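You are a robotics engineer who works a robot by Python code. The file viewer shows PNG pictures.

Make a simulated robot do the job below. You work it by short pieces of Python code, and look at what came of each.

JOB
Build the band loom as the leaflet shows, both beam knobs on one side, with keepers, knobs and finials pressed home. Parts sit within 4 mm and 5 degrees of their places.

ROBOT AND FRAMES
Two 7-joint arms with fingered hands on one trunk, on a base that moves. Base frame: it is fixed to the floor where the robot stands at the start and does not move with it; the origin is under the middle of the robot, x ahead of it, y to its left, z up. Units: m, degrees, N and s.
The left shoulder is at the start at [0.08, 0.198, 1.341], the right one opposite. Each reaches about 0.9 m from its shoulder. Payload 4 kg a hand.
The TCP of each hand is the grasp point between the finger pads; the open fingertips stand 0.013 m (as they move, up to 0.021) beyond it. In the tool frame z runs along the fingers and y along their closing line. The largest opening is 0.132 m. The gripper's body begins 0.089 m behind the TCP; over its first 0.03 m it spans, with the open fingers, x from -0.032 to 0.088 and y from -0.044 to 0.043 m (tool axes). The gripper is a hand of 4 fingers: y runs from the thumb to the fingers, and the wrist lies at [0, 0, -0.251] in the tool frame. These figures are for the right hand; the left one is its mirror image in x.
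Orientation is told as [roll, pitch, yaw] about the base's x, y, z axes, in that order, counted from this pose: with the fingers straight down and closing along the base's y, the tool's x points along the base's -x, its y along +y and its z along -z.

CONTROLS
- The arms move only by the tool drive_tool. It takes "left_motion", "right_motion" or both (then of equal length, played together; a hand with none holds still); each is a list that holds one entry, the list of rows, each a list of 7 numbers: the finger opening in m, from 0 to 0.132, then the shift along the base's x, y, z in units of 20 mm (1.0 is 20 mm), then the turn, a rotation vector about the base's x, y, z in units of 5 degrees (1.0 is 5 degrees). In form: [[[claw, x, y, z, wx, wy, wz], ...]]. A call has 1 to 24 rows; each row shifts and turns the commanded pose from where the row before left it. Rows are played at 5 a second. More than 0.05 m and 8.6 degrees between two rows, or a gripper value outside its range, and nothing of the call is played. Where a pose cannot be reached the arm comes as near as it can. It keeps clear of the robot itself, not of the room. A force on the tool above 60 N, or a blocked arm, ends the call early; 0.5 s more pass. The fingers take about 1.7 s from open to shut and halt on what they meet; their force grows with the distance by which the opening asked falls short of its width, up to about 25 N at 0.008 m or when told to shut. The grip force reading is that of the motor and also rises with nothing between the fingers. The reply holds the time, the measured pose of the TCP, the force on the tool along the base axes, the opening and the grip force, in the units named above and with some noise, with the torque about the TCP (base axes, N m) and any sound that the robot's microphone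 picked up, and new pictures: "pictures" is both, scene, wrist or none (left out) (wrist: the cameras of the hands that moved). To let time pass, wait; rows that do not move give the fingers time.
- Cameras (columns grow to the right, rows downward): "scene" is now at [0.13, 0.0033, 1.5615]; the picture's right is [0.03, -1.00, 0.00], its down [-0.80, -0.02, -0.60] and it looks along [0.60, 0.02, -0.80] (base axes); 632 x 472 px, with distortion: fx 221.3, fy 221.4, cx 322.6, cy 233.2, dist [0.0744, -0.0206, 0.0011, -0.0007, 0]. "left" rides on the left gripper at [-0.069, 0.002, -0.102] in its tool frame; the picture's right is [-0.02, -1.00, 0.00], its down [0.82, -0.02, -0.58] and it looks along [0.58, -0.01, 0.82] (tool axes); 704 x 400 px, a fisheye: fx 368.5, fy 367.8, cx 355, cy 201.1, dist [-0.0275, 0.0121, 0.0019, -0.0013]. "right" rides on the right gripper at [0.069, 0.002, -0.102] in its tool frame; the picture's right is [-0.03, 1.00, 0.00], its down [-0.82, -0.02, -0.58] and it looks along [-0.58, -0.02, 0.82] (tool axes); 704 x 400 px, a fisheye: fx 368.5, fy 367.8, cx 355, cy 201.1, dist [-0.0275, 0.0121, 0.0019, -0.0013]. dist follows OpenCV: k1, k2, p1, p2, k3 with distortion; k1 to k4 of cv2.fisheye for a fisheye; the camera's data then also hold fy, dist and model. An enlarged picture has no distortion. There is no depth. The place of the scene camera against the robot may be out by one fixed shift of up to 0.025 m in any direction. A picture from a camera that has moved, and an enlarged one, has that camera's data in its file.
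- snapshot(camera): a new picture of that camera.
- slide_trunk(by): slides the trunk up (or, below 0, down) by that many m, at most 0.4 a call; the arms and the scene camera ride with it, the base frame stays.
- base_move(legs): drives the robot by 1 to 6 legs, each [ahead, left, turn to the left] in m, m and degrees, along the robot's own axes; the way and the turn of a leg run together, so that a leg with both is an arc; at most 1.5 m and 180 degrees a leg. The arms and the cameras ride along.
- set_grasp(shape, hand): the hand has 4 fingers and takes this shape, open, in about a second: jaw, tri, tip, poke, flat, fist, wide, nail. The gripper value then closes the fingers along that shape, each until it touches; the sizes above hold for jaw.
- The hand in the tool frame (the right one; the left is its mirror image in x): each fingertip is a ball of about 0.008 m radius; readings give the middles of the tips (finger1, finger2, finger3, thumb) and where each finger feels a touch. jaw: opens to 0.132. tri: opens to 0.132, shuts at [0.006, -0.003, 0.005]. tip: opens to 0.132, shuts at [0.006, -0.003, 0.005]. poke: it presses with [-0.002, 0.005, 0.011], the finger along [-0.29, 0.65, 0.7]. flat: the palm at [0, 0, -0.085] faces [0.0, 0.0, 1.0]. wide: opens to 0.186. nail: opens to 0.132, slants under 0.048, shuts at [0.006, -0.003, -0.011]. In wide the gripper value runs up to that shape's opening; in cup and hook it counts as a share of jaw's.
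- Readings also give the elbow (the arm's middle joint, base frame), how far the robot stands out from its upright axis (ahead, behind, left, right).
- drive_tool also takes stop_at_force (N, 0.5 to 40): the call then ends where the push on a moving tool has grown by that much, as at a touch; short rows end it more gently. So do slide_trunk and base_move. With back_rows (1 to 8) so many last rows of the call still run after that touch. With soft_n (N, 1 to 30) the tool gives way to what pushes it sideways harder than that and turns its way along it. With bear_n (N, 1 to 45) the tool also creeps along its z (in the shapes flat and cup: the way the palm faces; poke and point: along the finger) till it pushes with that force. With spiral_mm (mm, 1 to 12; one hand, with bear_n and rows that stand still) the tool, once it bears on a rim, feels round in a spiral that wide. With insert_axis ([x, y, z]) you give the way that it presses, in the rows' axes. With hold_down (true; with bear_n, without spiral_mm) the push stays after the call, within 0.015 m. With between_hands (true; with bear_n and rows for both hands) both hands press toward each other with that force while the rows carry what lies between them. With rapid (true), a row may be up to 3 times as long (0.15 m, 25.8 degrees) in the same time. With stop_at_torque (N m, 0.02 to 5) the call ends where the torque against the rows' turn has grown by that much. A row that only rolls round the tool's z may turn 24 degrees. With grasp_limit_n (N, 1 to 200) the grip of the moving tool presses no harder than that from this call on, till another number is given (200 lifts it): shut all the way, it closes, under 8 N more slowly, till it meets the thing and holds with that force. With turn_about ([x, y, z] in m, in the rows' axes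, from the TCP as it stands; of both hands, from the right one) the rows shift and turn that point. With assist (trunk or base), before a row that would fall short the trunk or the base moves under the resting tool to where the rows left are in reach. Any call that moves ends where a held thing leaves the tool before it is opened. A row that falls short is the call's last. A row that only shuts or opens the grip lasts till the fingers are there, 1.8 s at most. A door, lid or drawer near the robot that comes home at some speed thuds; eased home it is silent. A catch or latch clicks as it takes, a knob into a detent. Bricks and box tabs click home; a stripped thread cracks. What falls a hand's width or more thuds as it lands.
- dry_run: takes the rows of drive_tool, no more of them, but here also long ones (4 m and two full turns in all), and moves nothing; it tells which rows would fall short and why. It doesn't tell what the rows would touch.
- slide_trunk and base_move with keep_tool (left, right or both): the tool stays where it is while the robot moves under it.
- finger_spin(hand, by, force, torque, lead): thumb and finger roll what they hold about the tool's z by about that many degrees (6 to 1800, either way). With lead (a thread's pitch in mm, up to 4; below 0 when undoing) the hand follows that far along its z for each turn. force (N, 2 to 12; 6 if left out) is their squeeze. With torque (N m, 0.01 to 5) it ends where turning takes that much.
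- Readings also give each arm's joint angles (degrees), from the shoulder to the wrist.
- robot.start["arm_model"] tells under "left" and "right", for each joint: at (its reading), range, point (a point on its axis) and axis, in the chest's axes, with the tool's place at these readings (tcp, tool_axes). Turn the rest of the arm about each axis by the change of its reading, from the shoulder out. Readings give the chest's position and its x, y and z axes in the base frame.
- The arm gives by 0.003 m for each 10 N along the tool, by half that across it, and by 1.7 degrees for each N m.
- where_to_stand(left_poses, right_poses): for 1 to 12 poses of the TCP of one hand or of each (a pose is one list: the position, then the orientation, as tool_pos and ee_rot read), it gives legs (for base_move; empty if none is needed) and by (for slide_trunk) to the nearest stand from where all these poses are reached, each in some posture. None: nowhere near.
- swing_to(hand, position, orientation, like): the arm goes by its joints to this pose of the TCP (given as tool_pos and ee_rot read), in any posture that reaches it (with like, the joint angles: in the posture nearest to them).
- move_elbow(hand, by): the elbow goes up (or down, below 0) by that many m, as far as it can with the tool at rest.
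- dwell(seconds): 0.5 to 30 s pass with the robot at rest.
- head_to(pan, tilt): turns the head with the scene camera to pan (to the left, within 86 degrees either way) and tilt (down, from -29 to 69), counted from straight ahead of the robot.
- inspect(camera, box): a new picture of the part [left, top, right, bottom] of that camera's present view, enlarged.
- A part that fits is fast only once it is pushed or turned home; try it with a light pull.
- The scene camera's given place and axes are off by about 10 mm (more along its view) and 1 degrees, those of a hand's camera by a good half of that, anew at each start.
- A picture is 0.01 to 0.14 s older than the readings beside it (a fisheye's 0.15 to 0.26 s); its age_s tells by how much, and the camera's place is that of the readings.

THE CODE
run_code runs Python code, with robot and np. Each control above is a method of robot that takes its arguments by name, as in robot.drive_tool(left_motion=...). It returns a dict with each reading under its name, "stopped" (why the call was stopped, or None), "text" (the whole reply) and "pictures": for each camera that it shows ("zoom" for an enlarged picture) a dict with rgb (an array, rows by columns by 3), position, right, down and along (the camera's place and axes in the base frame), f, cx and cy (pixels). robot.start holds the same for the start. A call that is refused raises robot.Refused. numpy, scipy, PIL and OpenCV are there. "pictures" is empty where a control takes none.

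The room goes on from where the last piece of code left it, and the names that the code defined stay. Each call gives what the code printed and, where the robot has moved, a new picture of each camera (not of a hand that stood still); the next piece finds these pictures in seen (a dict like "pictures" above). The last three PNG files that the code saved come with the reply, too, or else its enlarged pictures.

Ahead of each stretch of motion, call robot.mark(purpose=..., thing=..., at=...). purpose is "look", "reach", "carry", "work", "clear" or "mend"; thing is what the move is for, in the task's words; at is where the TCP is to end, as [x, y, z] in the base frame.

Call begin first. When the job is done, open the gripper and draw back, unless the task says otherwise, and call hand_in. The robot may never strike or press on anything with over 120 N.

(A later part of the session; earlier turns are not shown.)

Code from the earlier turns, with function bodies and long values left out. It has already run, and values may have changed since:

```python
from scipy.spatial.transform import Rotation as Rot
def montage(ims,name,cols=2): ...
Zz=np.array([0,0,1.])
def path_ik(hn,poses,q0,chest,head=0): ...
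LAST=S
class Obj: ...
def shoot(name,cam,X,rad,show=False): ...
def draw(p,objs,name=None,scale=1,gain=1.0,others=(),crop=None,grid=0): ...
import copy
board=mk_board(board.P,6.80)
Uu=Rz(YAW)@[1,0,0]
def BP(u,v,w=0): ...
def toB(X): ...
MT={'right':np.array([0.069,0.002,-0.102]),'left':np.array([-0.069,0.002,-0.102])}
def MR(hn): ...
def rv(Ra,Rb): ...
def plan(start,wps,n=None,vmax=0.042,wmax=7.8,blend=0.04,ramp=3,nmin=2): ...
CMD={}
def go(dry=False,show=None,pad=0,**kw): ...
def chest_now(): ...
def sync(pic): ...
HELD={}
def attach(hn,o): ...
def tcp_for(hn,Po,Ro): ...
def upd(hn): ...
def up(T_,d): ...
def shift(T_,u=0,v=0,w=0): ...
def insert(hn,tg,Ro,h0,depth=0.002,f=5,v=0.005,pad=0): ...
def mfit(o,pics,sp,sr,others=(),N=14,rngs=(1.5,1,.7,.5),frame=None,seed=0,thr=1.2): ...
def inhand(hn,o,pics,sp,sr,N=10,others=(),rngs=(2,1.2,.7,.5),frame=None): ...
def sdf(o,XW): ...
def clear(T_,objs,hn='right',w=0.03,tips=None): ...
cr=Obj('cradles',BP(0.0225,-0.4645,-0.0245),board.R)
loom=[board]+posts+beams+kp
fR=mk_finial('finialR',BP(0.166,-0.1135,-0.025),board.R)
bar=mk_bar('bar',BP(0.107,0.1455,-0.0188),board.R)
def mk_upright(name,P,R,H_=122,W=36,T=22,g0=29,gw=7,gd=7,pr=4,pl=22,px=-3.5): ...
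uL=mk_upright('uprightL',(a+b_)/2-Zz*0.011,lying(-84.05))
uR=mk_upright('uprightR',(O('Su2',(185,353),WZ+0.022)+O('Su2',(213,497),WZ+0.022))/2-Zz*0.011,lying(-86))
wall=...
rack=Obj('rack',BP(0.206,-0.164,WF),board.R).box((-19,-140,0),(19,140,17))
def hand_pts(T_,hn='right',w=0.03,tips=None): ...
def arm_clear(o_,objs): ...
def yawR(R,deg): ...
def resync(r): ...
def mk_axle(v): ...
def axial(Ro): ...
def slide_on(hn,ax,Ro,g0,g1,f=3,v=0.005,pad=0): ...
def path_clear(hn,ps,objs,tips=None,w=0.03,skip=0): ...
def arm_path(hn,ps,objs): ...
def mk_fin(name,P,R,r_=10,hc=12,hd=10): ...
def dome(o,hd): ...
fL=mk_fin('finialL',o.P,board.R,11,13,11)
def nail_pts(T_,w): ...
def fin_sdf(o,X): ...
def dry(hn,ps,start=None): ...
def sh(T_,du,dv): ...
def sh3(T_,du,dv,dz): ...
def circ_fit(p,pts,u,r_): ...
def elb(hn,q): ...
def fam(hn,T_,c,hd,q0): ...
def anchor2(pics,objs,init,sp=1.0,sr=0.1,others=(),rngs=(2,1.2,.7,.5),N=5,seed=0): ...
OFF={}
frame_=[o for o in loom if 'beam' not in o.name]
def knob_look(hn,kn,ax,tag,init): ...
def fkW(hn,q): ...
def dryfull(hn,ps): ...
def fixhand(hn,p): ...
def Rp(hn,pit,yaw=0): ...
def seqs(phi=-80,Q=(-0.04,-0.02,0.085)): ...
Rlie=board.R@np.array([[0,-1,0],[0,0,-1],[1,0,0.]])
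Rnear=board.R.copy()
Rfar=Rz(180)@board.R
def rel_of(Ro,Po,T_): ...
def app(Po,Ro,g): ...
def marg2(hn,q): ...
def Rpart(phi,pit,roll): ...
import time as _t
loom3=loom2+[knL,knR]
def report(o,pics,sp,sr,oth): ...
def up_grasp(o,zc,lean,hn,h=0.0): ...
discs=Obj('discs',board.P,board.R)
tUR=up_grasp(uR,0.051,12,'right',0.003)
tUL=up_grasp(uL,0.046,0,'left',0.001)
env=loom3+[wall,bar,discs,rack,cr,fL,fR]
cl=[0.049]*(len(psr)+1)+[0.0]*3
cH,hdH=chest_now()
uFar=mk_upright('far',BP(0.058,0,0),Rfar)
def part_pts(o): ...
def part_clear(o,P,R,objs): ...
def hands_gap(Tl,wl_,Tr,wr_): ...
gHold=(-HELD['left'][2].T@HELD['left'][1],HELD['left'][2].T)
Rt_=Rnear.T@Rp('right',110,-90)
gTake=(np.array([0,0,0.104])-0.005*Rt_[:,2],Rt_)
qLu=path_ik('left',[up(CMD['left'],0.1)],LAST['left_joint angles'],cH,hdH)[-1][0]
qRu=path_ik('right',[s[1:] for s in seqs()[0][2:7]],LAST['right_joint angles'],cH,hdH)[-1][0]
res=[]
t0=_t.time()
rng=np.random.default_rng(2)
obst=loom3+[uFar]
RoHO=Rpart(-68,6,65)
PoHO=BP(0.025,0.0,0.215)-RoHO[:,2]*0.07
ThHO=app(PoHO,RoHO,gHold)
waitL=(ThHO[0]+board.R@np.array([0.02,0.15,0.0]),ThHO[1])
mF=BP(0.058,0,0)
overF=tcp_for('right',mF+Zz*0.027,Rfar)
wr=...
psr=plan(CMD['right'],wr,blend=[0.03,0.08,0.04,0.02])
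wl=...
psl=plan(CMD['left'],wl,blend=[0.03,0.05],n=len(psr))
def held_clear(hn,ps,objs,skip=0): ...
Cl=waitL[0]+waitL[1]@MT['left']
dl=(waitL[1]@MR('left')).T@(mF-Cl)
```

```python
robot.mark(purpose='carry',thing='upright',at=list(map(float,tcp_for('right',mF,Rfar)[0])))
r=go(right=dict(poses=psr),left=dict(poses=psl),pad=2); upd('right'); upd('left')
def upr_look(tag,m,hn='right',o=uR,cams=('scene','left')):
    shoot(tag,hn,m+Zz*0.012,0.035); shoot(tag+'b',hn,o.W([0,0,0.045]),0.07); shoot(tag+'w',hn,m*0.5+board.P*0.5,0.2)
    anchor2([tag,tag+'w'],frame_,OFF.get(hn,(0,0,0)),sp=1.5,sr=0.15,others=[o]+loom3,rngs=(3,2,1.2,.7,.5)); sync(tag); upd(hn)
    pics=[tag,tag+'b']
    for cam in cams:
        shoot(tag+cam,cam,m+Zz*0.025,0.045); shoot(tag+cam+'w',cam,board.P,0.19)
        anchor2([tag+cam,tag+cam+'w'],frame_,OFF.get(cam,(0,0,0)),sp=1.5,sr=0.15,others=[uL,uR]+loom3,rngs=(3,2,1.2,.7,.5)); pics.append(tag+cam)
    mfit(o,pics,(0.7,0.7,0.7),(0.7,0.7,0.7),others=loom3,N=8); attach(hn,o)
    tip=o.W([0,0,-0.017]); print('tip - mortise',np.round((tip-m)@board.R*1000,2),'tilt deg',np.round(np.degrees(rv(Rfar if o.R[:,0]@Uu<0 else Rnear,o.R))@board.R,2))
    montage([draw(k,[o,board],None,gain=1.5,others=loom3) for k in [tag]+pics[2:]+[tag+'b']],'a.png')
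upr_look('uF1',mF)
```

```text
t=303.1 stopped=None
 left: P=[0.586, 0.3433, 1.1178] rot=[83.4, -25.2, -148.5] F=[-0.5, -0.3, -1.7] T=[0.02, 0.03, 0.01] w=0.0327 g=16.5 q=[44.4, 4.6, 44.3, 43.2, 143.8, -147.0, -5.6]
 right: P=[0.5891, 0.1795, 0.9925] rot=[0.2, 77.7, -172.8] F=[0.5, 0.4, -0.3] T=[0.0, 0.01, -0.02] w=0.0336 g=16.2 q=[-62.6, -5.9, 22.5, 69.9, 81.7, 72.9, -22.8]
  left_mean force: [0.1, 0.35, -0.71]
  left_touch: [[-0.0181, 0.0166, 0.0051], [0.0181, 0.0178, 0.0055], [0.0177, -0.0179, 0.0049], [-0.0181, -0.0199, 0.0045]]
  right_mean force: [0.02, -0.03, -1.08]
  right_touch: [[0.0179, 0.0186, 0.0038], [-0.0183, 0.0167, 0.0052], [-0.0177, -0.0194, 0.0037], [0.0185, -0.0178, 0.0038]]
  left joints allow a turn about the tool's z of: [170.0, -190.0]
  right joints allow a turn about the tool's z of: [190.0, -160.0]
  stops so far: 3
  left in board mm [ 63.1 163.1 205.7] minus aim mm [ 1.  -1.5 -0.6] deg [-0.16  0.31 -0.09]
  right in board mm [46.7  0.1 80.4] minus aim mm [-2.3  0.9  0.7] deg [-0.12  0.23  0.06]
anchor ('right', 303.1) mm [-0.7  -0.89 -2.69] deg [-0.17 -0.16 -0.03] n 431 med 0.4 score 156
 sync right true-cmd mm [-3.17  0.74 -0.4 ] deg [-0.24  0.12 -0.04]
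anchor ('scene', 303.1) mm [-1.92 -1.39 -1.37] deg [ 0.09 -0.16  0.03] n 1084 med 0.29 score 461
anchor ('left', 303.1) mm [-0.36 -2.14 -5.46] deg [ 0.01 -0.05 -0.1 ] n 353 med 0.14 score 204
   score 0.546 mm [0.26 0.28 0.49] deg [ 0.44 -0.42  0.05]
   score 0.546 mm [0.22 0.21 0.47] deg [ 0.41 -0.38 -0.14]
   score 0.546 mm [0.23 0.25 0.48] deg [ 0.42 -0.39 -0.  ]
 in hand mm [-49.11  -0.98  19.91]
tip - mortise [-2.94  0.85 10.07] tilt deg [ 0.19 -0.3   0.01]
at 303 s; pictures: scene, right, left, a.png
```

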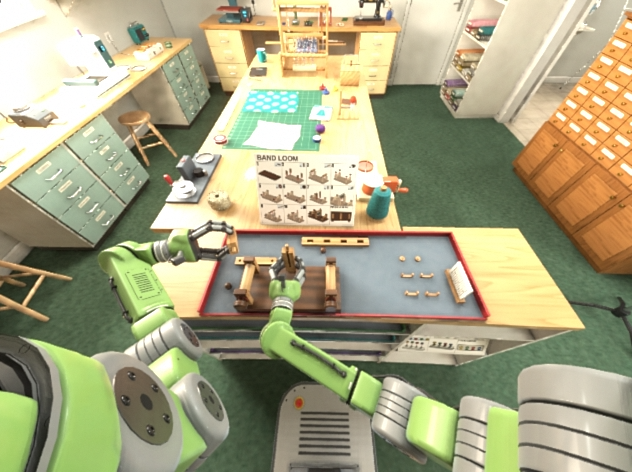

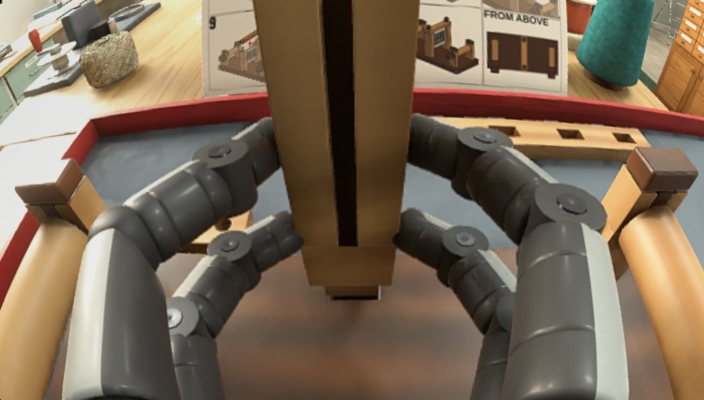

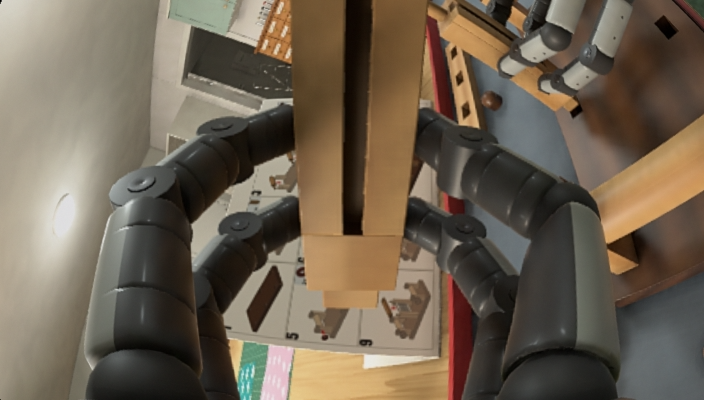

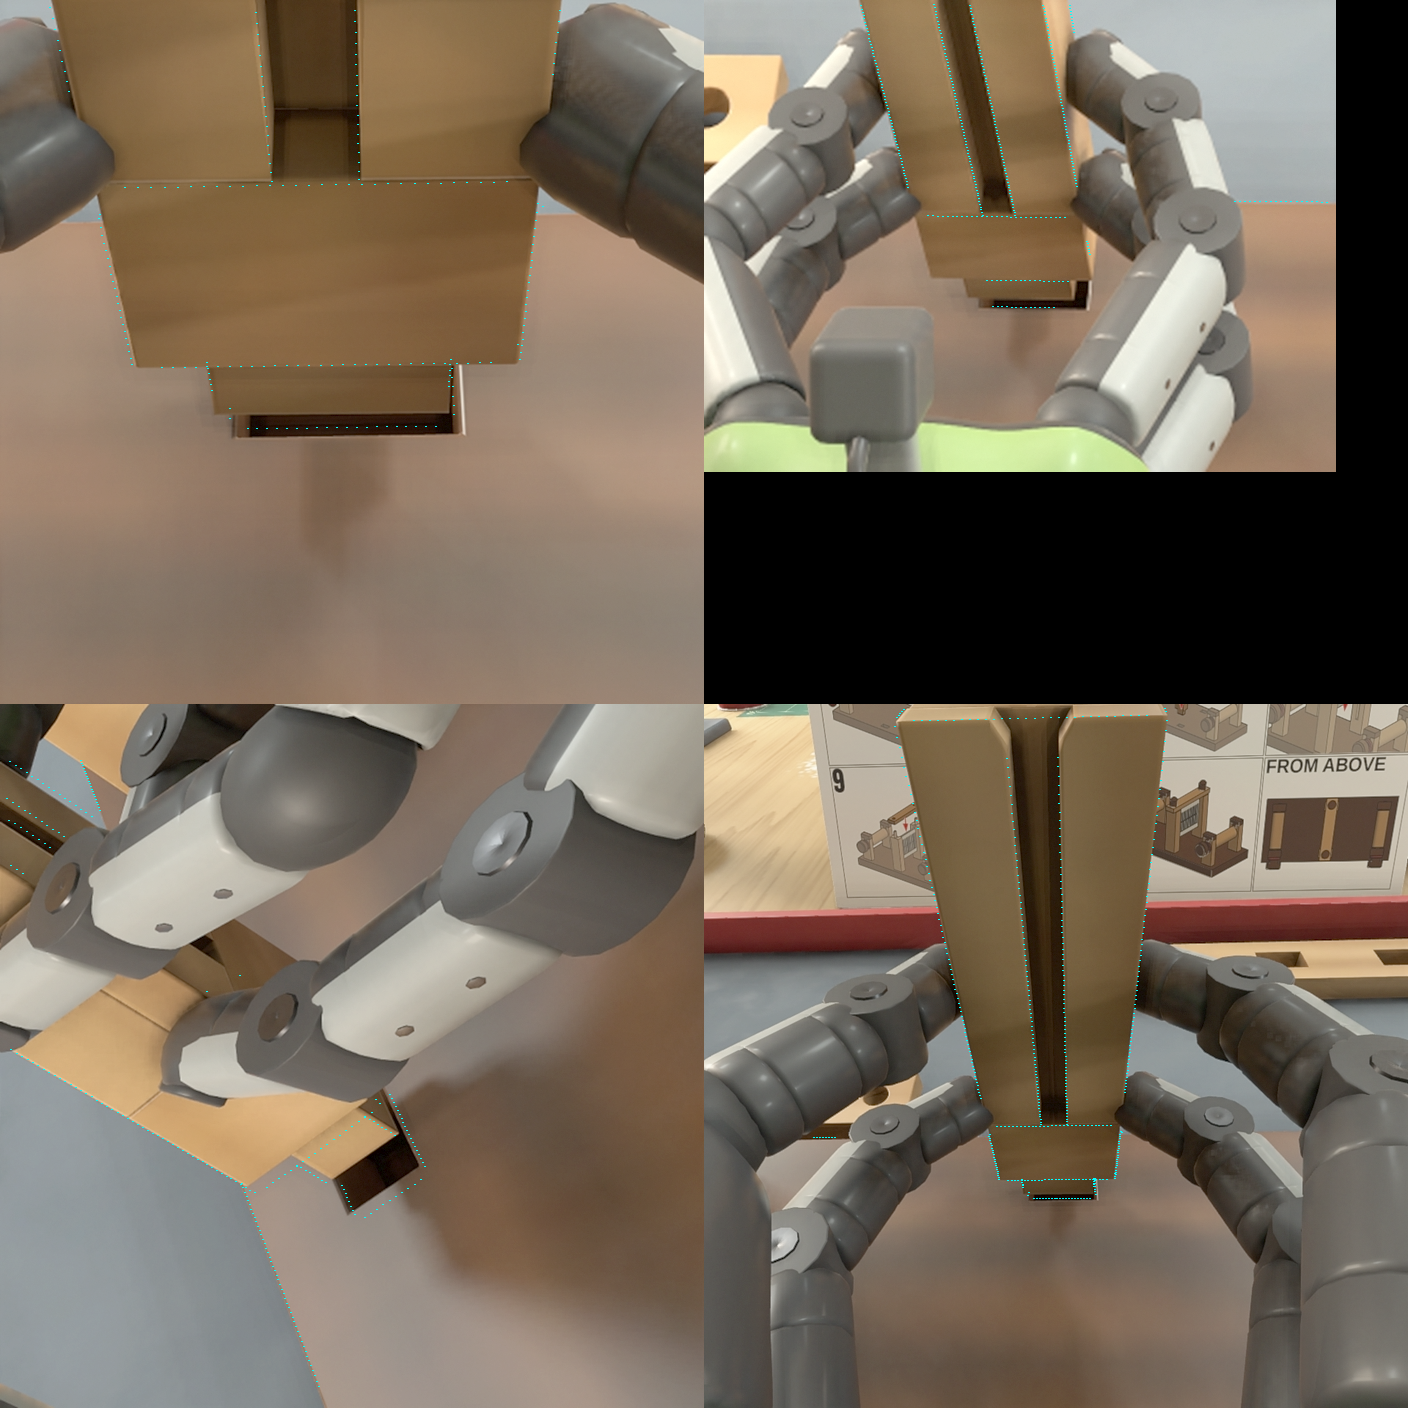

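```python
oth=[uL,uR]+loom3
shoot('uF1n','right',BP(-0.03,0,0),0.09); shoot('uF1leftn','left',BP(-0.058,0,0),0.04)
anchor2(['uF1','uF1w','uF1n'],[board],(-1,-1,-2),sp=1.5,sr=0.15,others=oth,rngs=(2,1.2,.7,.5),N=8)
anchor2(['uF1scene','uF1scenew'],[board],(-1,-1,-1),sp=1.5,sr=0.15,others=oth,rngs=(3,2,1.2,.7,.5),N=8)
anchor2(['uF1left','uF1leftw','uF1leftn'],[board],(0,0,-3),sp=1.5,sr=0.15,others=oth,rngs=(3,2,1.2,.7,.5),N=8)
montage([draw(k,frame_+[uR],None,gain=1.5,others=oth) for k in('uF1w','uF1scenew','uF1leftw','uF1left')],'a.png')
```

```text
anchor ('right', 303.1) mm [-0.13 -1.44 -0.76] deg [-0.01  0.07  0.18] n 130 med 0.12 score 86
anchor ('scene', 303.1) mm [-1.44 -0.26  0.22] deg [ 0.04 -0.08 -0.02] n 252 med 0.1 score 175
anchor ('left', 303.1) mm [-2.14  3.76 -1.57] deg [ 0.07  0.03 -0.02] n 330 med 0.08 score 236
at 303 s; pictures: a.png
```

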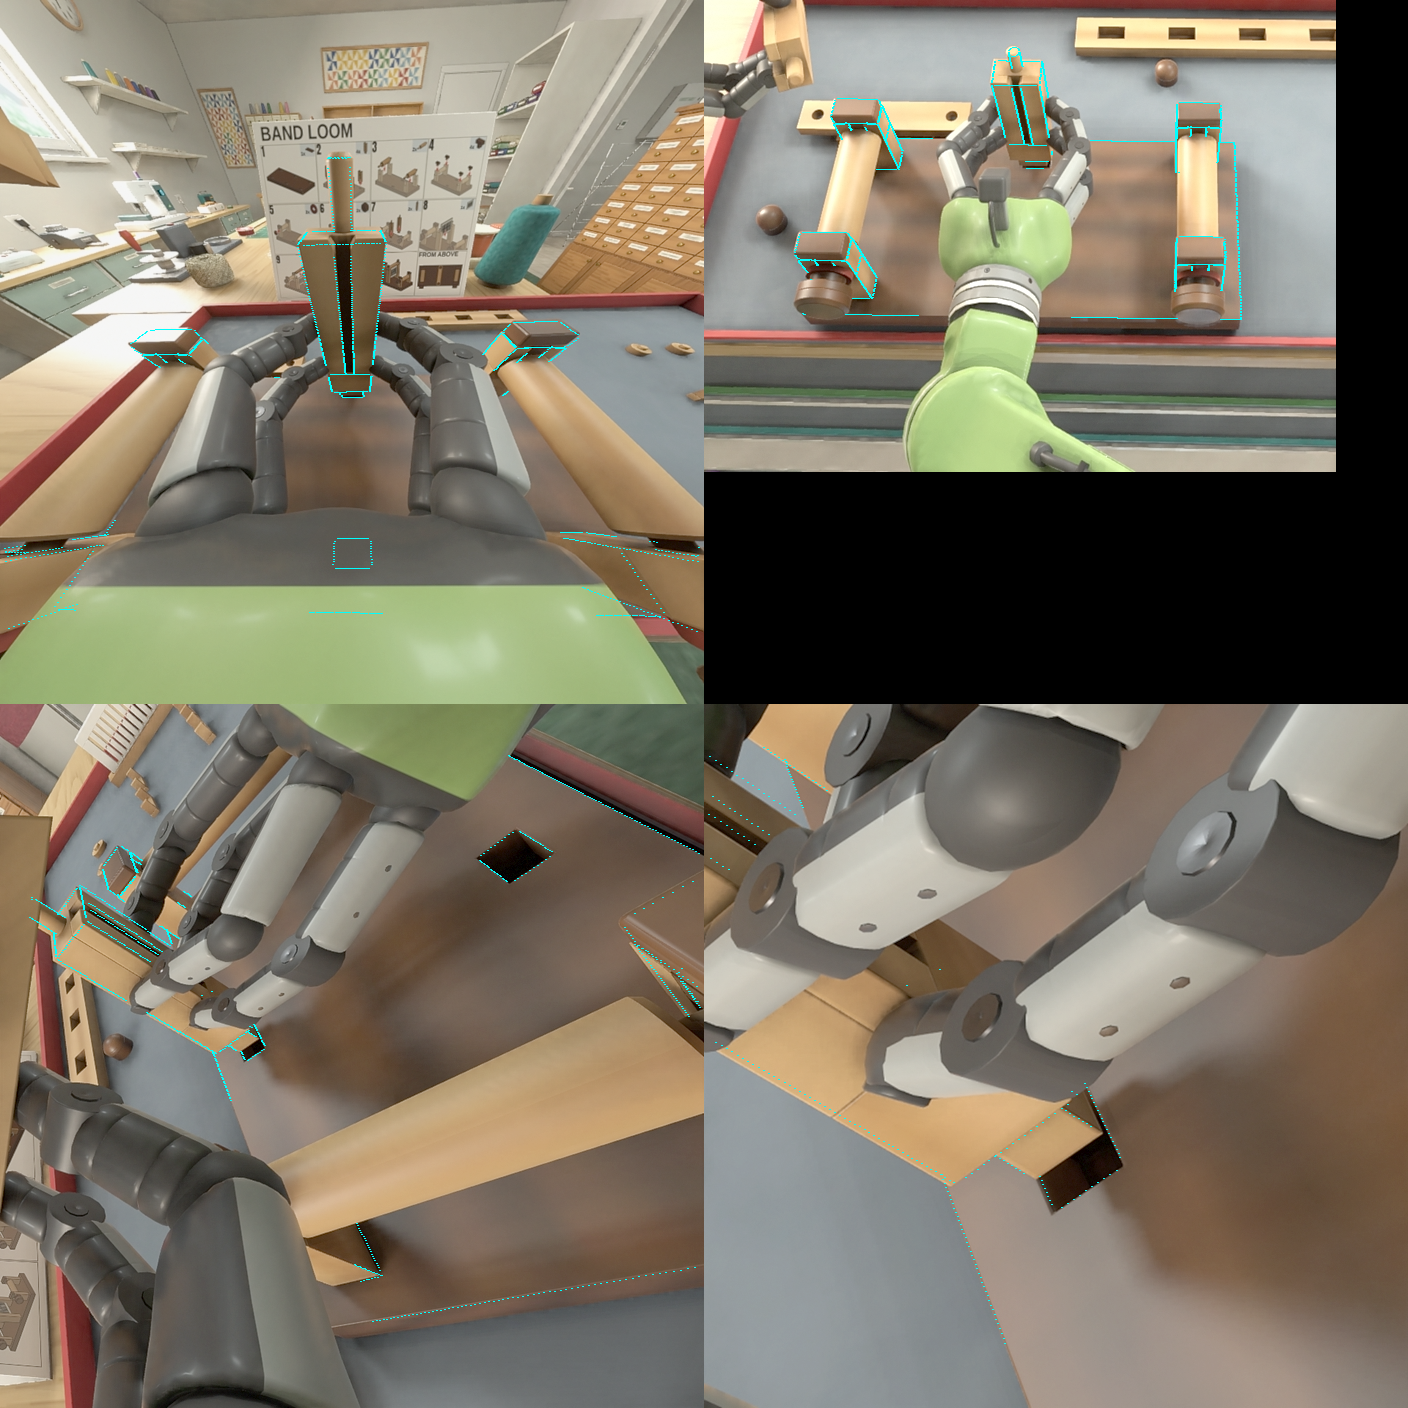

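```python
q=copy.copy(uR); mfit(q,['uF1left','uF1leftw','uF1scene'],(1.5,1.5,1.5),(0.5,0.5,0.5),others=loom3+[uL],N=10)
print('two views: tip - mortise',np.round((q.W([0,0,-0.017])-mF)@board.R*1000,2),'tilt',np.round(np.degrees(rv(Rfar,q.R))@board.R,2))
sync('uF1'); upd('right'); print('own view: tip - mortise',np.round((uR.W([0,0,-0.017])-mF)@board.R*1000,2),'tilt',np.round(np.degrees(rv(Rfar,uR.R))@board.R,2))
montage([draw('uF1',[uR,board],None,gain=1.8,crop=(150,300,550,480),scale=2.5),draw('uF1left',[q,board],None,gain=1.8,crop=(200,350,470,530),scale=2.5),draw('uF1scene',[q,board],None,gain=1.5,crop=(180,200,450,350),scale=3)],'a.png',cols=1)
```

```text
score 0.682 mm [0.49 0.75 1.11] deg [ 0.06  0.34 -0.28]
   score 0.682 mm [0.49 0.75 1.11] deg [ 0.06  0.34 -0.28]
   score 0.682 mm [0.47 0.76 1.11] deg [ 0.07  0.35 -0.29]
two views: tip - mortise [-2.55  1.61 11.18] tilt [ 0.25  0.04 -0.27]
 sync right true-cmd mm [ 0.21 -0.02  1.63] deg [0.16 0.23 0.21]
own view: tip - mortise [-3.    1.06 11.66] tilt [ 0.35 -0.07  0.22]
at 303 s; pictures: a.png
```

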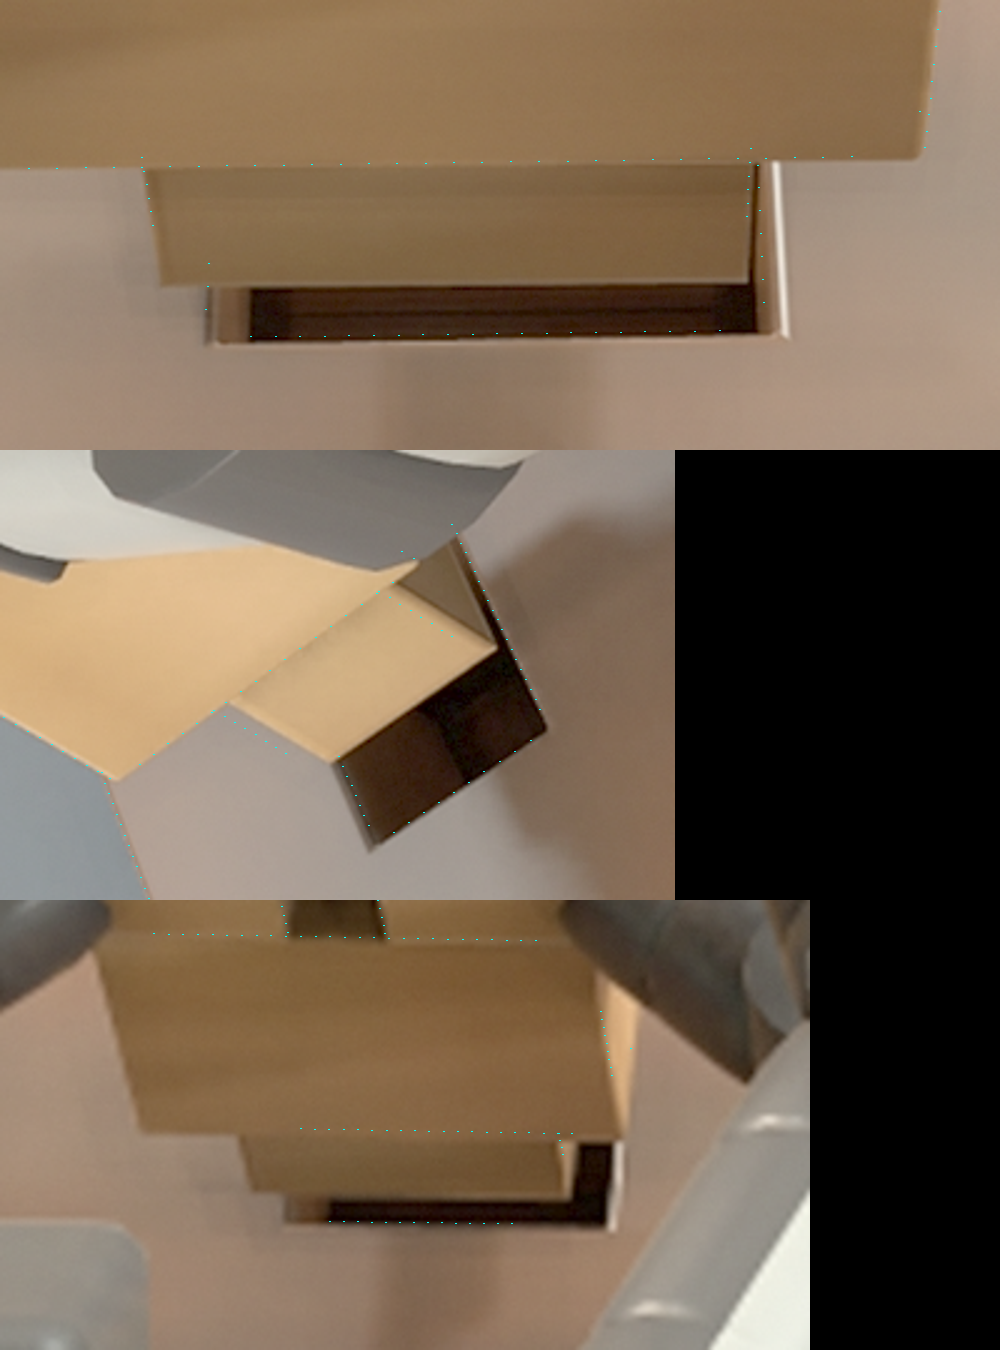

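```python
uR.P=uR.P+board.R@np.array([0,0.00055,-0.0003]); uR.R=Rot.from_rotvec(0.5*rv(uR.R,q.R)).as_matrix()@uR.R; attach('right',uR)
t=tcp_for('right',mF+Zz*0.020,Rfar)
r=go(right=dict(wps=[t],vmax=0.005,wmax=1.5,ramp=1),pad=3); upd('right')
def upr_look2(tag,m,hn,o,Rgoal,cams,crops=None):
    oth=[uL,uR]+loom3; pics=[]
    for cam in cams:
        shoot(tag+cam,cam,m+Zz*0.012,0.028); shoot(tag+cam+'m',cam,m+Zz*0.05,0.085); shoot(tag+cam+'w',cam,board.P,0.19); shoot(tag+cam+'n',cam,2*board.P-m,0.04)
        anchor2([tag+cam,tag+cam+'m',tag+cam+'w',tag+cam+'n'],[board],OFF.get(cam,(0,0,0)),sp=1.0,sr=0.1,others=oth,N=6); pics+=[tag+cam,tag+cam+'m']
    q=copy.copy(o); mfit(q,pics,(1,1,1),(0.4,0.4,0.4),others=[x for x in oth if x is not o],N=8)
    print('tip - mortise',np.round((q.W([0,0,-0.017])-m)@board.R*1000,2),'tilt',np.round(np.degrees(rv(Rgoal,q.R))@board.R,2),'| expected',np.round((o.W([0,0,-0.017])-m)@board.R*1000,2))
    montage([draw(tag+cam,[q,board],None,gain=1.7,others=loom3) for cam in cams],'a.png'); return q
q=upr_look2('uF2',mF,'right',uR,Rfar,('left','scene'))
shoot('uF2','right',mF+Zz*0.004,0.02); draw('uF2',[],'b.png',gain=1.8,grid=50)
```

```text
in hand mm [-49.4   -1.53  19.98]
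t=304.8 stopped=None
 right: P=[0.593, 0.1788, 0.9859] rot=[0.2, 77.7, -172.8] F=[0.2, -0.7, -0.8] T=[-0.02, 0.01, -0.01] w=0.0341 g=15.9 q=[-62.0, -5.1, 21.5, 68.6, 81.3, 71.9, -20.9]
  left_mean force: [0.07, 0.18, -0.53]
  left_touch: [[-0.0184, 0.0172, 0.0052], [0.0181, 0.0184, 0.005], [0.0183, -0.0177, 0.0045], [-0.018, -0.0191, 0.0041]]
  right_mean force: [0.1, 0.13, -0.89]
  right_touch: [[0.0174, 0.0174, 0.0045], [-0.018, 0.0183, 0.0051], [-0.0179, -0.0177, 0.0042], [0.0181, -0.0193, 0.004]]
  right joints allow a turn about the tool's z of: [190.0, -160.0]
  stops so far: 3
  right in board mm [50.5 -1.  73.8] minus aim mm [1.4 0.3 1.2] deg [ 0.27 -0.14 -0.14]
anchor ('left', 304.8) mm [-1.64  3.99 -1.73] deg [-0.01  0.03 -0.05] n 345 med 0.09 score 262
anchor ('scene', 304.8) mm [-1.42  0.11  0.74] deg [ 0.01 -0.07 -0.01] n 320 med 0.14 score 213
   score 0.667 mm [ 0.76 -0.41 -0.92] deg [-0.28 -0.15 -0.11]
   score 0.667 mm [ 0.75 -0.44 -0.93] deg [-0.29 -0.14 -0.14]
   score 0.666 mm [ 0.75 -0.43 -0.94] deg [-0.29 -0.14 -0.12]
tip - mortise [ 0.81 -0.5   2.08] tilt [-0.28 -0.15 -0.11] | expected [0. 0. 3.]
at 305 s; pictures: scene, right, a.png, b.png
```

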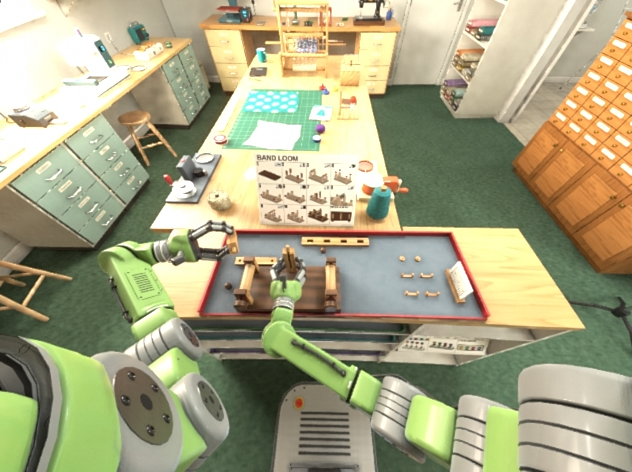

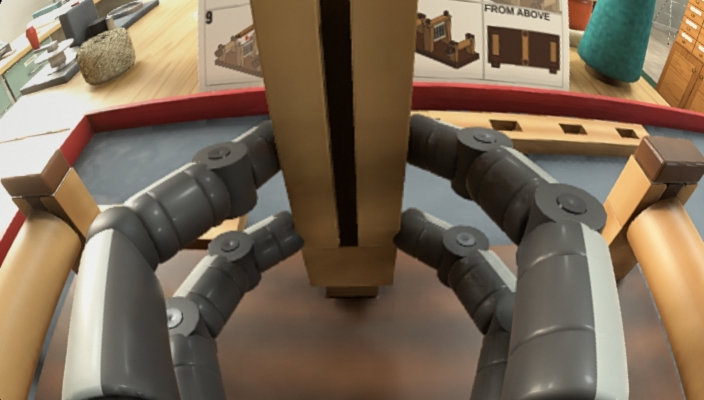

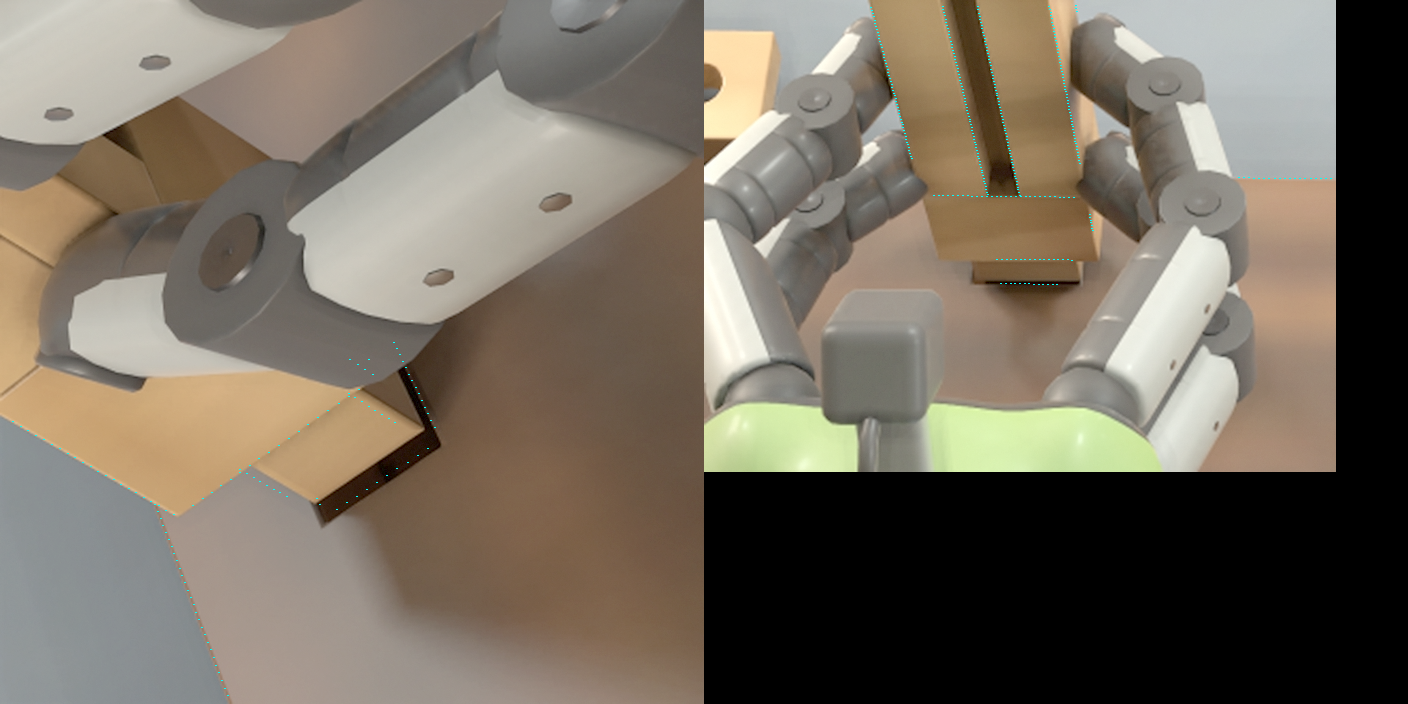

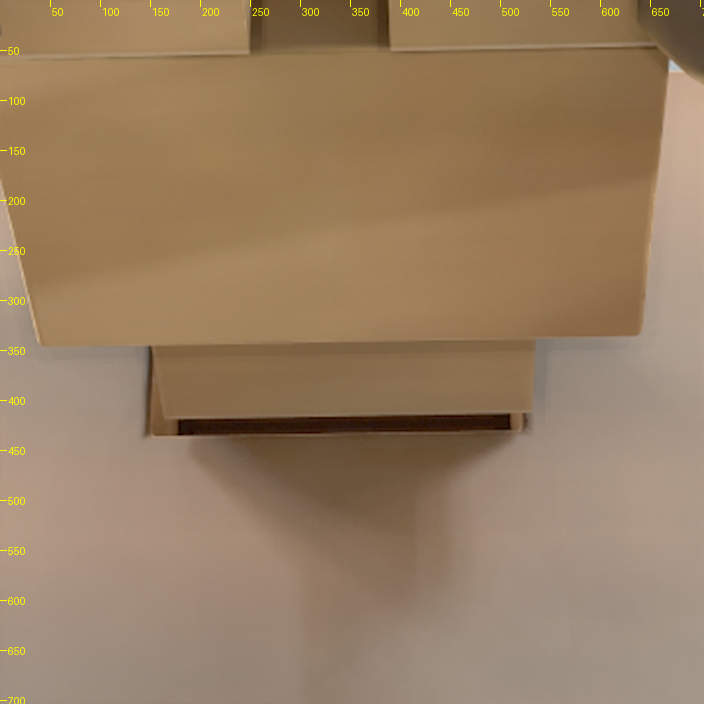

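```python
def setpose(hn,o,P,R):
    """the held part is found at P,R: shift my idea of the hand with it"""
    _,p_,r_=HELD[hn]; o.P,o.R=np.array(P),R; Rh=R@r_.T; CMD[hn]=(o.P-Rh@p_,Rh)
setpose('right',uR,q.P+board.R@np.array([-0.0005,-0.0002,0]),q.R)
r=insert('right',mF,Rfar,0.0182,depth=0.0015,f=4,v=0.003,pad=2)
```

```text
t=307.4 stopped=stopped in row 10 (right hand): the force on the tool changed by as much as was asked; the commanded pose now lies on the row's line, as far along as the tool got
 right: P=[0.5932, 0.1785, 0.9669] rot=[0.3, 77.7, -172.4] F=[-1.0, 0.9, 0.4] T=[0.01, 0.01, -0.04] w=0.0339 g=15.8 q=[-61.8, -3.6, 19.4, 66.0, 80.0, 70.3, -16.8]
  left_mean force: [-0.26, -0.43, -0.08]
  left_touch: [[-0.0184, 0.017, 0.0054], [0.0179, 0.0181, 0.0047], [0.0187, -0.0185, 0.0049], [-0.0178, -0.019, 0.0052]]
  right_mean force: [0.34, 1.44, 2.29]
  right_touch: [[0.0182, 0.0177, 0.0049], [-0.0184, 0.018, 0.0053], [-0.0186, -0.0181, 0.0041], [0.0181, -0.0179, 0.004]]
  right joints allow a turn about the tool's z of: [190.0, -180.0]
  stops so far: 3
  stopped in row 10 (right hand): the force on the tool changed by as much as was asked; the commanded pose now lies on the row's line, as far along as the tool got
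  right in board mm [50.7 -1.3 54.8] minus aim mm [ 1.5 -0.   3.7] deg [ 0.25 -0.14  0.16]
 left to go mm [1.7 0.2 2.3]
at 307 s; pictures: scene, right
```

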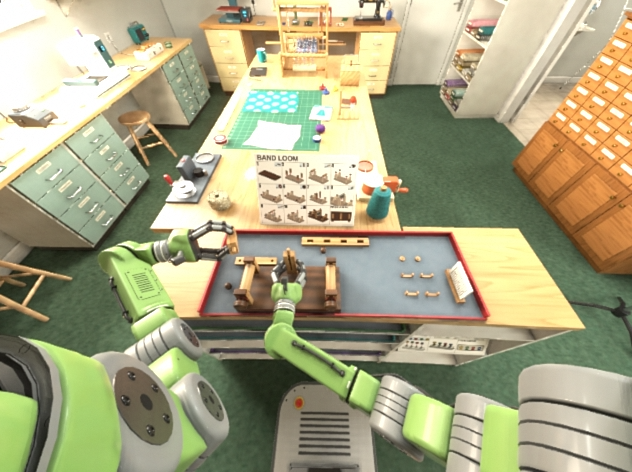

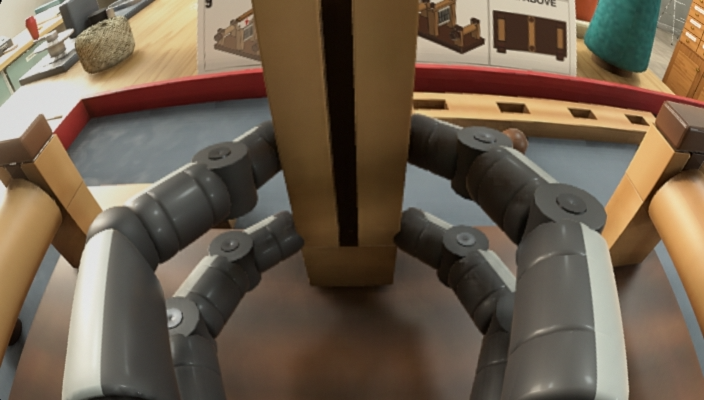

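```python
q=upr_look2('uF3',mF,'right',uR,Rfar,('left','scene')); print('shoulder',np.round((q.P-mF)@board.R*1000,2))
```

```text
anchor ('left', 307.4) mm [-1.97  4.08 -1.76] deg [-0.04  0.07  0.05] n 221 med 0.07 score 185
anchor ('scene', 307.4) mm [-1.17  0.4   0.77] deg [-0.01 -0.05 -0.02] n 325 med 0.12 score 237
   score 0.655 mm [-0.36 -0.12 -2.03] deg [-0.35 -0.01  0.56]
   score 0.655 mm [-0.36 -0.11 -2.03] deg [-0.34 -0.01  0.59]
   score 0.655 mm [-0.34 -0.12 -2.03] deg [-0.34 -0.02  0.58]
tip - mortise [  1.33   0.05 -16.78] tilt [-0.1  -0.14  0.72] | expected [  1.69   0.28 -14.75]
shoulder [1.29 0.08 0.22]
at 307 s; pictures: a.png
```

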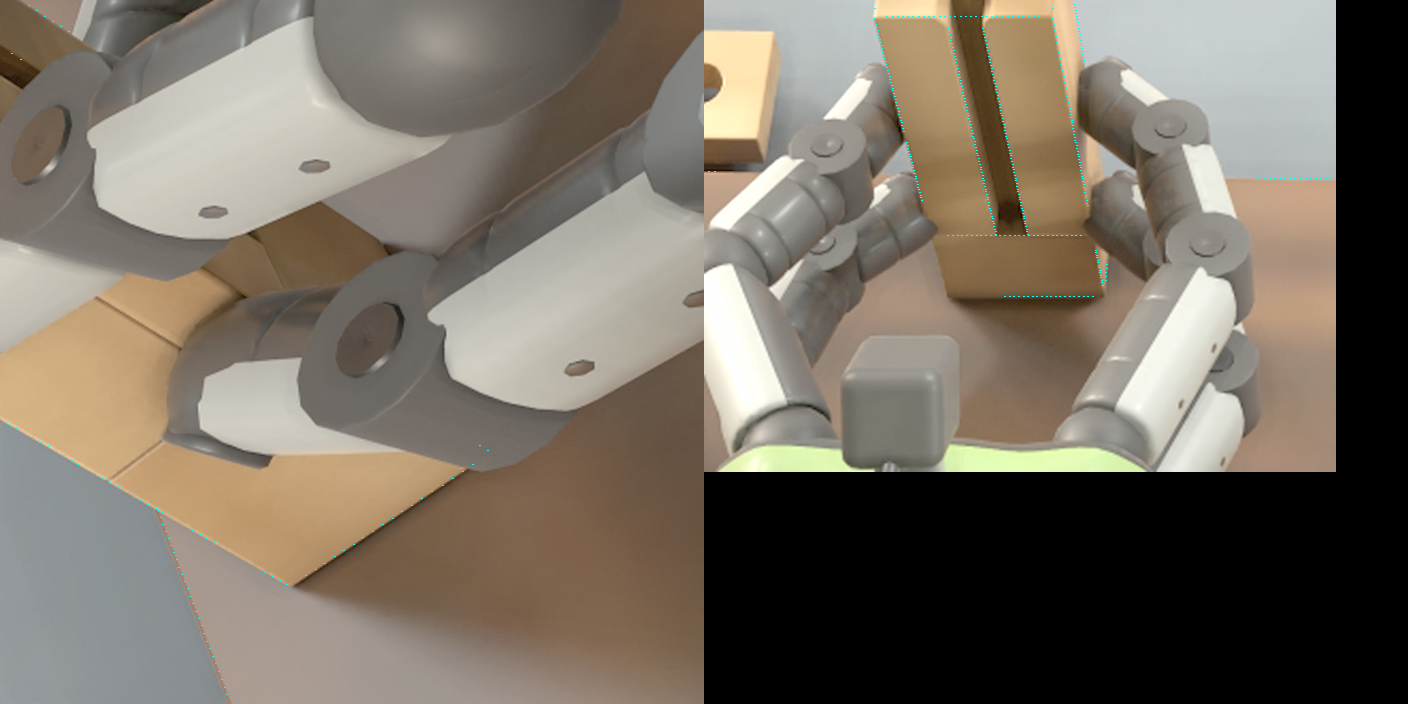

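```python
uR.P,uR.R=q.P.copy(),q.R.copy(); uFar=uR; obst=loom3+[uR]
T0=(q.P-q.R@HELD['right'][2].T@HELD['right'][1],q.R@HELD['right'][2].T); CMD['right']=T0
shoot('uL3','left',uL.W([0,0,0.05]),0.075); shoot('uL3t','left',uL.W([0,0,0.0]),0.035)
shoot('uL3w','left',board.P,0.19); anchor2(['uL3w'],[board],OFF['left'],others=obst+[uL]); sync('uL3w'); upd('left')
mfit(uL,['uL3','uL3t'],(0.7,0.7,0.7),(0.7,0.7,0.7),N=8); attach('left',uL)
gHold=(-HELD['left'][2].T@HELD['left'][1],HELD['left'][2].T); ThHO=app(PoHO,RoHO,gHold); TtHO=app(PoHO,RoHO,gTake)
preT=(TtHO[0]+RoHO[:,2]*0.065,TtHO[1])
psr=[T0]+plan(T0,[shift(T0,u=-0.055,w=0.012),(preT[0]+board.R@np.array([0.0,-0.03,-0.05]),Rot.from_rotvec(0.6*rv(T0[1],preT[1])).as_matrix()@T0[1]),preT],blend=[0.02,0.04])
psl=[CMD['left']]*5+plan(CMD['left'],[ThHO],n=len(psr)-5)
print(len(psr),len(psl),np.round(toB(preT[0])*1000),path_clear('right',psr,obst,w=0.055,skip=1),held_clear('left',psl,obst),path_clear('left',psl,obst,w=0.033))
def held_vs_hand(hn,T_,Tother,w_):
    o,p_,r_=HELD[hn]; q_=copy.copy(o); q_.P=T_[0]+T_[1]@p_; q_.R=T_[1]@r_; return clear(Tother,[q_],'right' if hn=='left' else 'left',w_).get(o.name,99)
print([hands_gap(a,0.033,b,0.055) for a,b in zip(psl,psr)],[held_vs_hand('left',a,b,0.055) for a,b in zip(psl,psr)])
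arm_path('right',psr+[TtHO],obst); arm_path('left',psl,obst); print(dryfull('right',psr),'|',dryfull('left',psl))
```

```text
anchor ('left', 307.4) mm [-2.11  3.99 -1.86] deg [-0.02  0.03  0.04] n 122 med 0.04 score 108
 sync left true-cmd mm [ 0.45  2.73 -2.31] deg [-0.19  0.25 -0.07]
   score 0.77 mm [ 0.01  0.04 -0.05] deg [0.17 0.07 0.36]
   score 0.77 mm [ 0.02  0.02 -0.03] deg [-0.05 -0.01  0.36]
   score 0.767 mm [ 0.05  0.01 -0.02] deg [-0.15 -0.06  0.43]
 in hand mm [46.75  0.17  6.08]
12 12 [-60. -40. 259.] {'board': (27.2, 1), 'uprightR': (7.9, 1)} {} {'uprightR': (27.9, 11)}
[131.0, 131.2, 132.7, 138.3, 142.4, 145.1, 142.4, 130.8, 108.6, 89.6, 66.8, 58.9] [99, 99, 99, 99, 99, 99, 99, 99, 99, 20.0, 27.7, 28.7]
 worst 0.2 min margin 24 arm clear 92 end q [-48. -27.  62.  95. 133. 104. -99.] max dq 14.0
 worst 0.1 min margin 17 arm clear 92 end q [  30.  -21.   51.   67.  127. -122.  -16.] max dq 6.0
every row is in reach | every row is in reach
at 307 s; pictures: scene, 881_zoom.png, 883_zoom.png, 885_zoom.png
```

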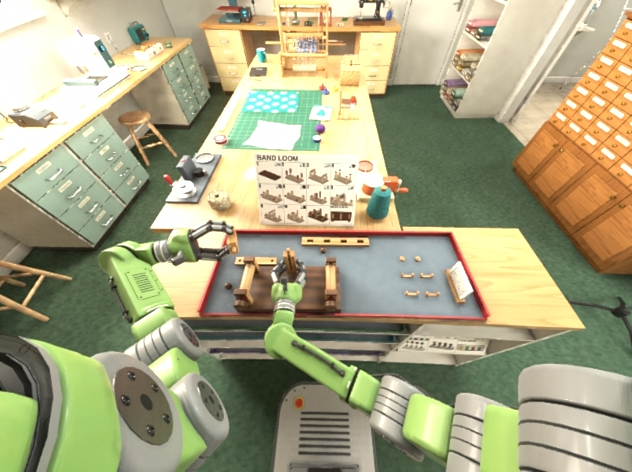

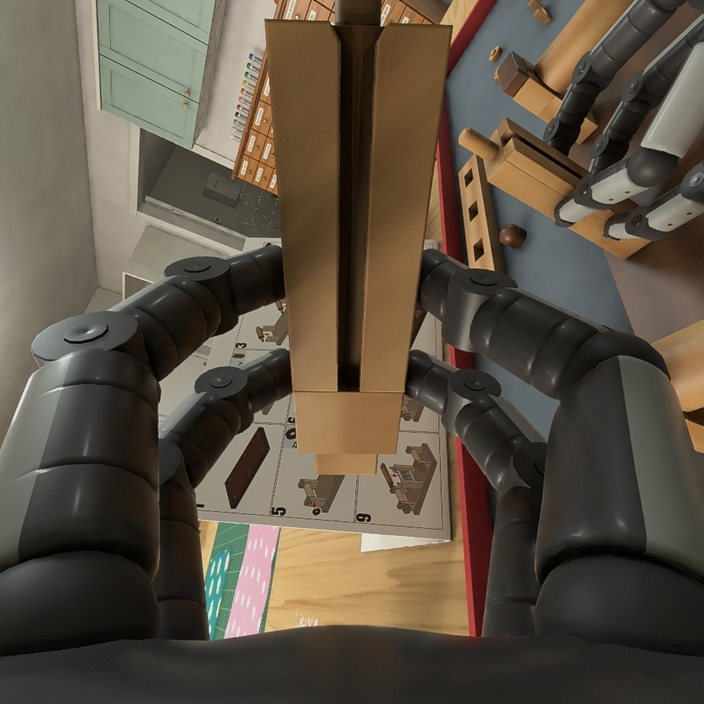

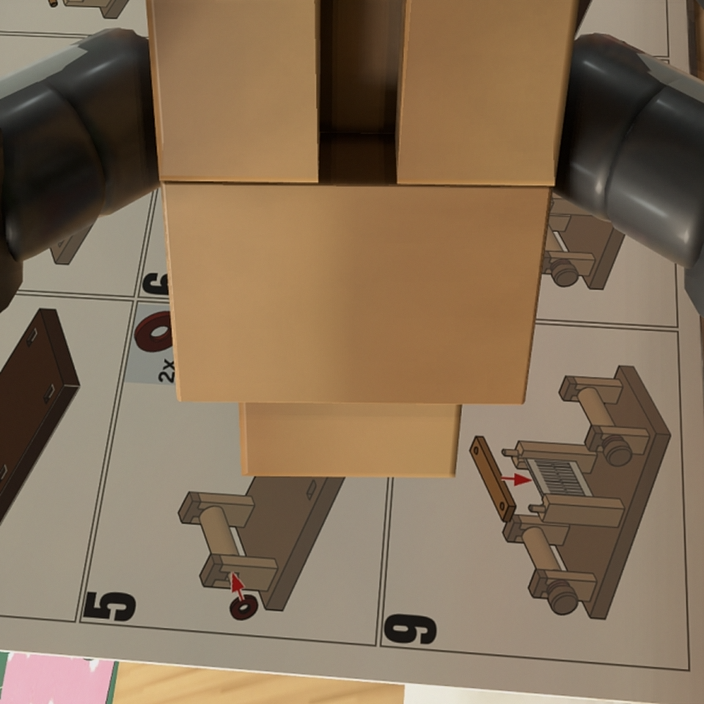

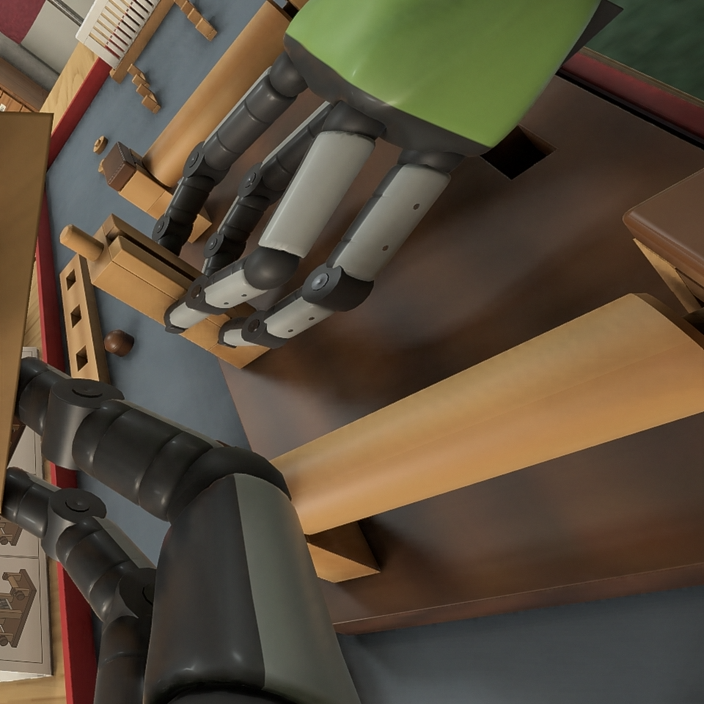

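```python
psl=[CMD['left']]*7+plan(CMD['left'],[ThHO],n=len(psr)-5)
cl=[0.055]*6+[0.04]*20
HELD.pop('right'); robot.mark(purpose='reach',thing='second upright (hand-over)',at=list(map(float,TtHO[0])))
r=go(right=dict(poses=psr,claw=cl),left=dict(poses=psl),pad=2); upd('left')
shoot('ho1','right',uL.W([0,0,0.09]),0.075); shoot('ho1w','right',board.P+Zz*0.05,0.2); shoot('ho1l','left',uL.W([0,0,0.06]),0.09)
montage([draw('ho1',[uL],None,gain=1.6),draw('ho1w',frame_+[uR,uL],None,gain=1.6,others=loom3)],'a.png')
```

```text
t=312.5 stopped=None
 left: P=[0.5854, 0.1903, 1.1211] rot=[83.3, -24.7, -148.9] F=[0.2, 0.6, -0.5] T=[0.03, -0.02, 0.03] w=0.0327 g=15.8 q=[29.2, -20.5, 51.2, 68.1, 126.9, -121.5, -15.4]
 right: P=[0.488, 0.1263, 1.1736] rot=[-7.9, 45.5, -157.1] F=[0.6, -0.1, -0.1] T=[0.03, 0.0, 0.01] w=0.0397 g=0.1 q=[-54.3, -37.9, 67.6, 105.0, 124.3, 112.2, -100.2]
  left_mean force: [0.11, -0.05, -0.77]
  left_touch: [[-0.0185, 0.0187, 0.0048], [0.0187, 0.0184, 0.0052], [0.0178, -0.018, 0.0046], [-0.0182, -0.0178, 0.0036]]
  right_mean force: [0.12, -0.12, -0.22]
  left joints allow a turn about the tool's z of: [160.0, -200.0]
  right joints allow a turn about the tool's z of: [290.0, -80.0]
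  stops so far: 3
  left in board mm [ 44.3  11.3 209. ] minus aim mm [ 2.4 -3.6  2.7] deg [ 0.3  -0.04 -0.17]
  right in board mm [-60.  -40.7 261.5] minus aim mm [ 0.1 -1.2  2.2] deg [ 0.21 -0.12 -0.64]
at 313 s; pictures: scene, right, left, a.png
```

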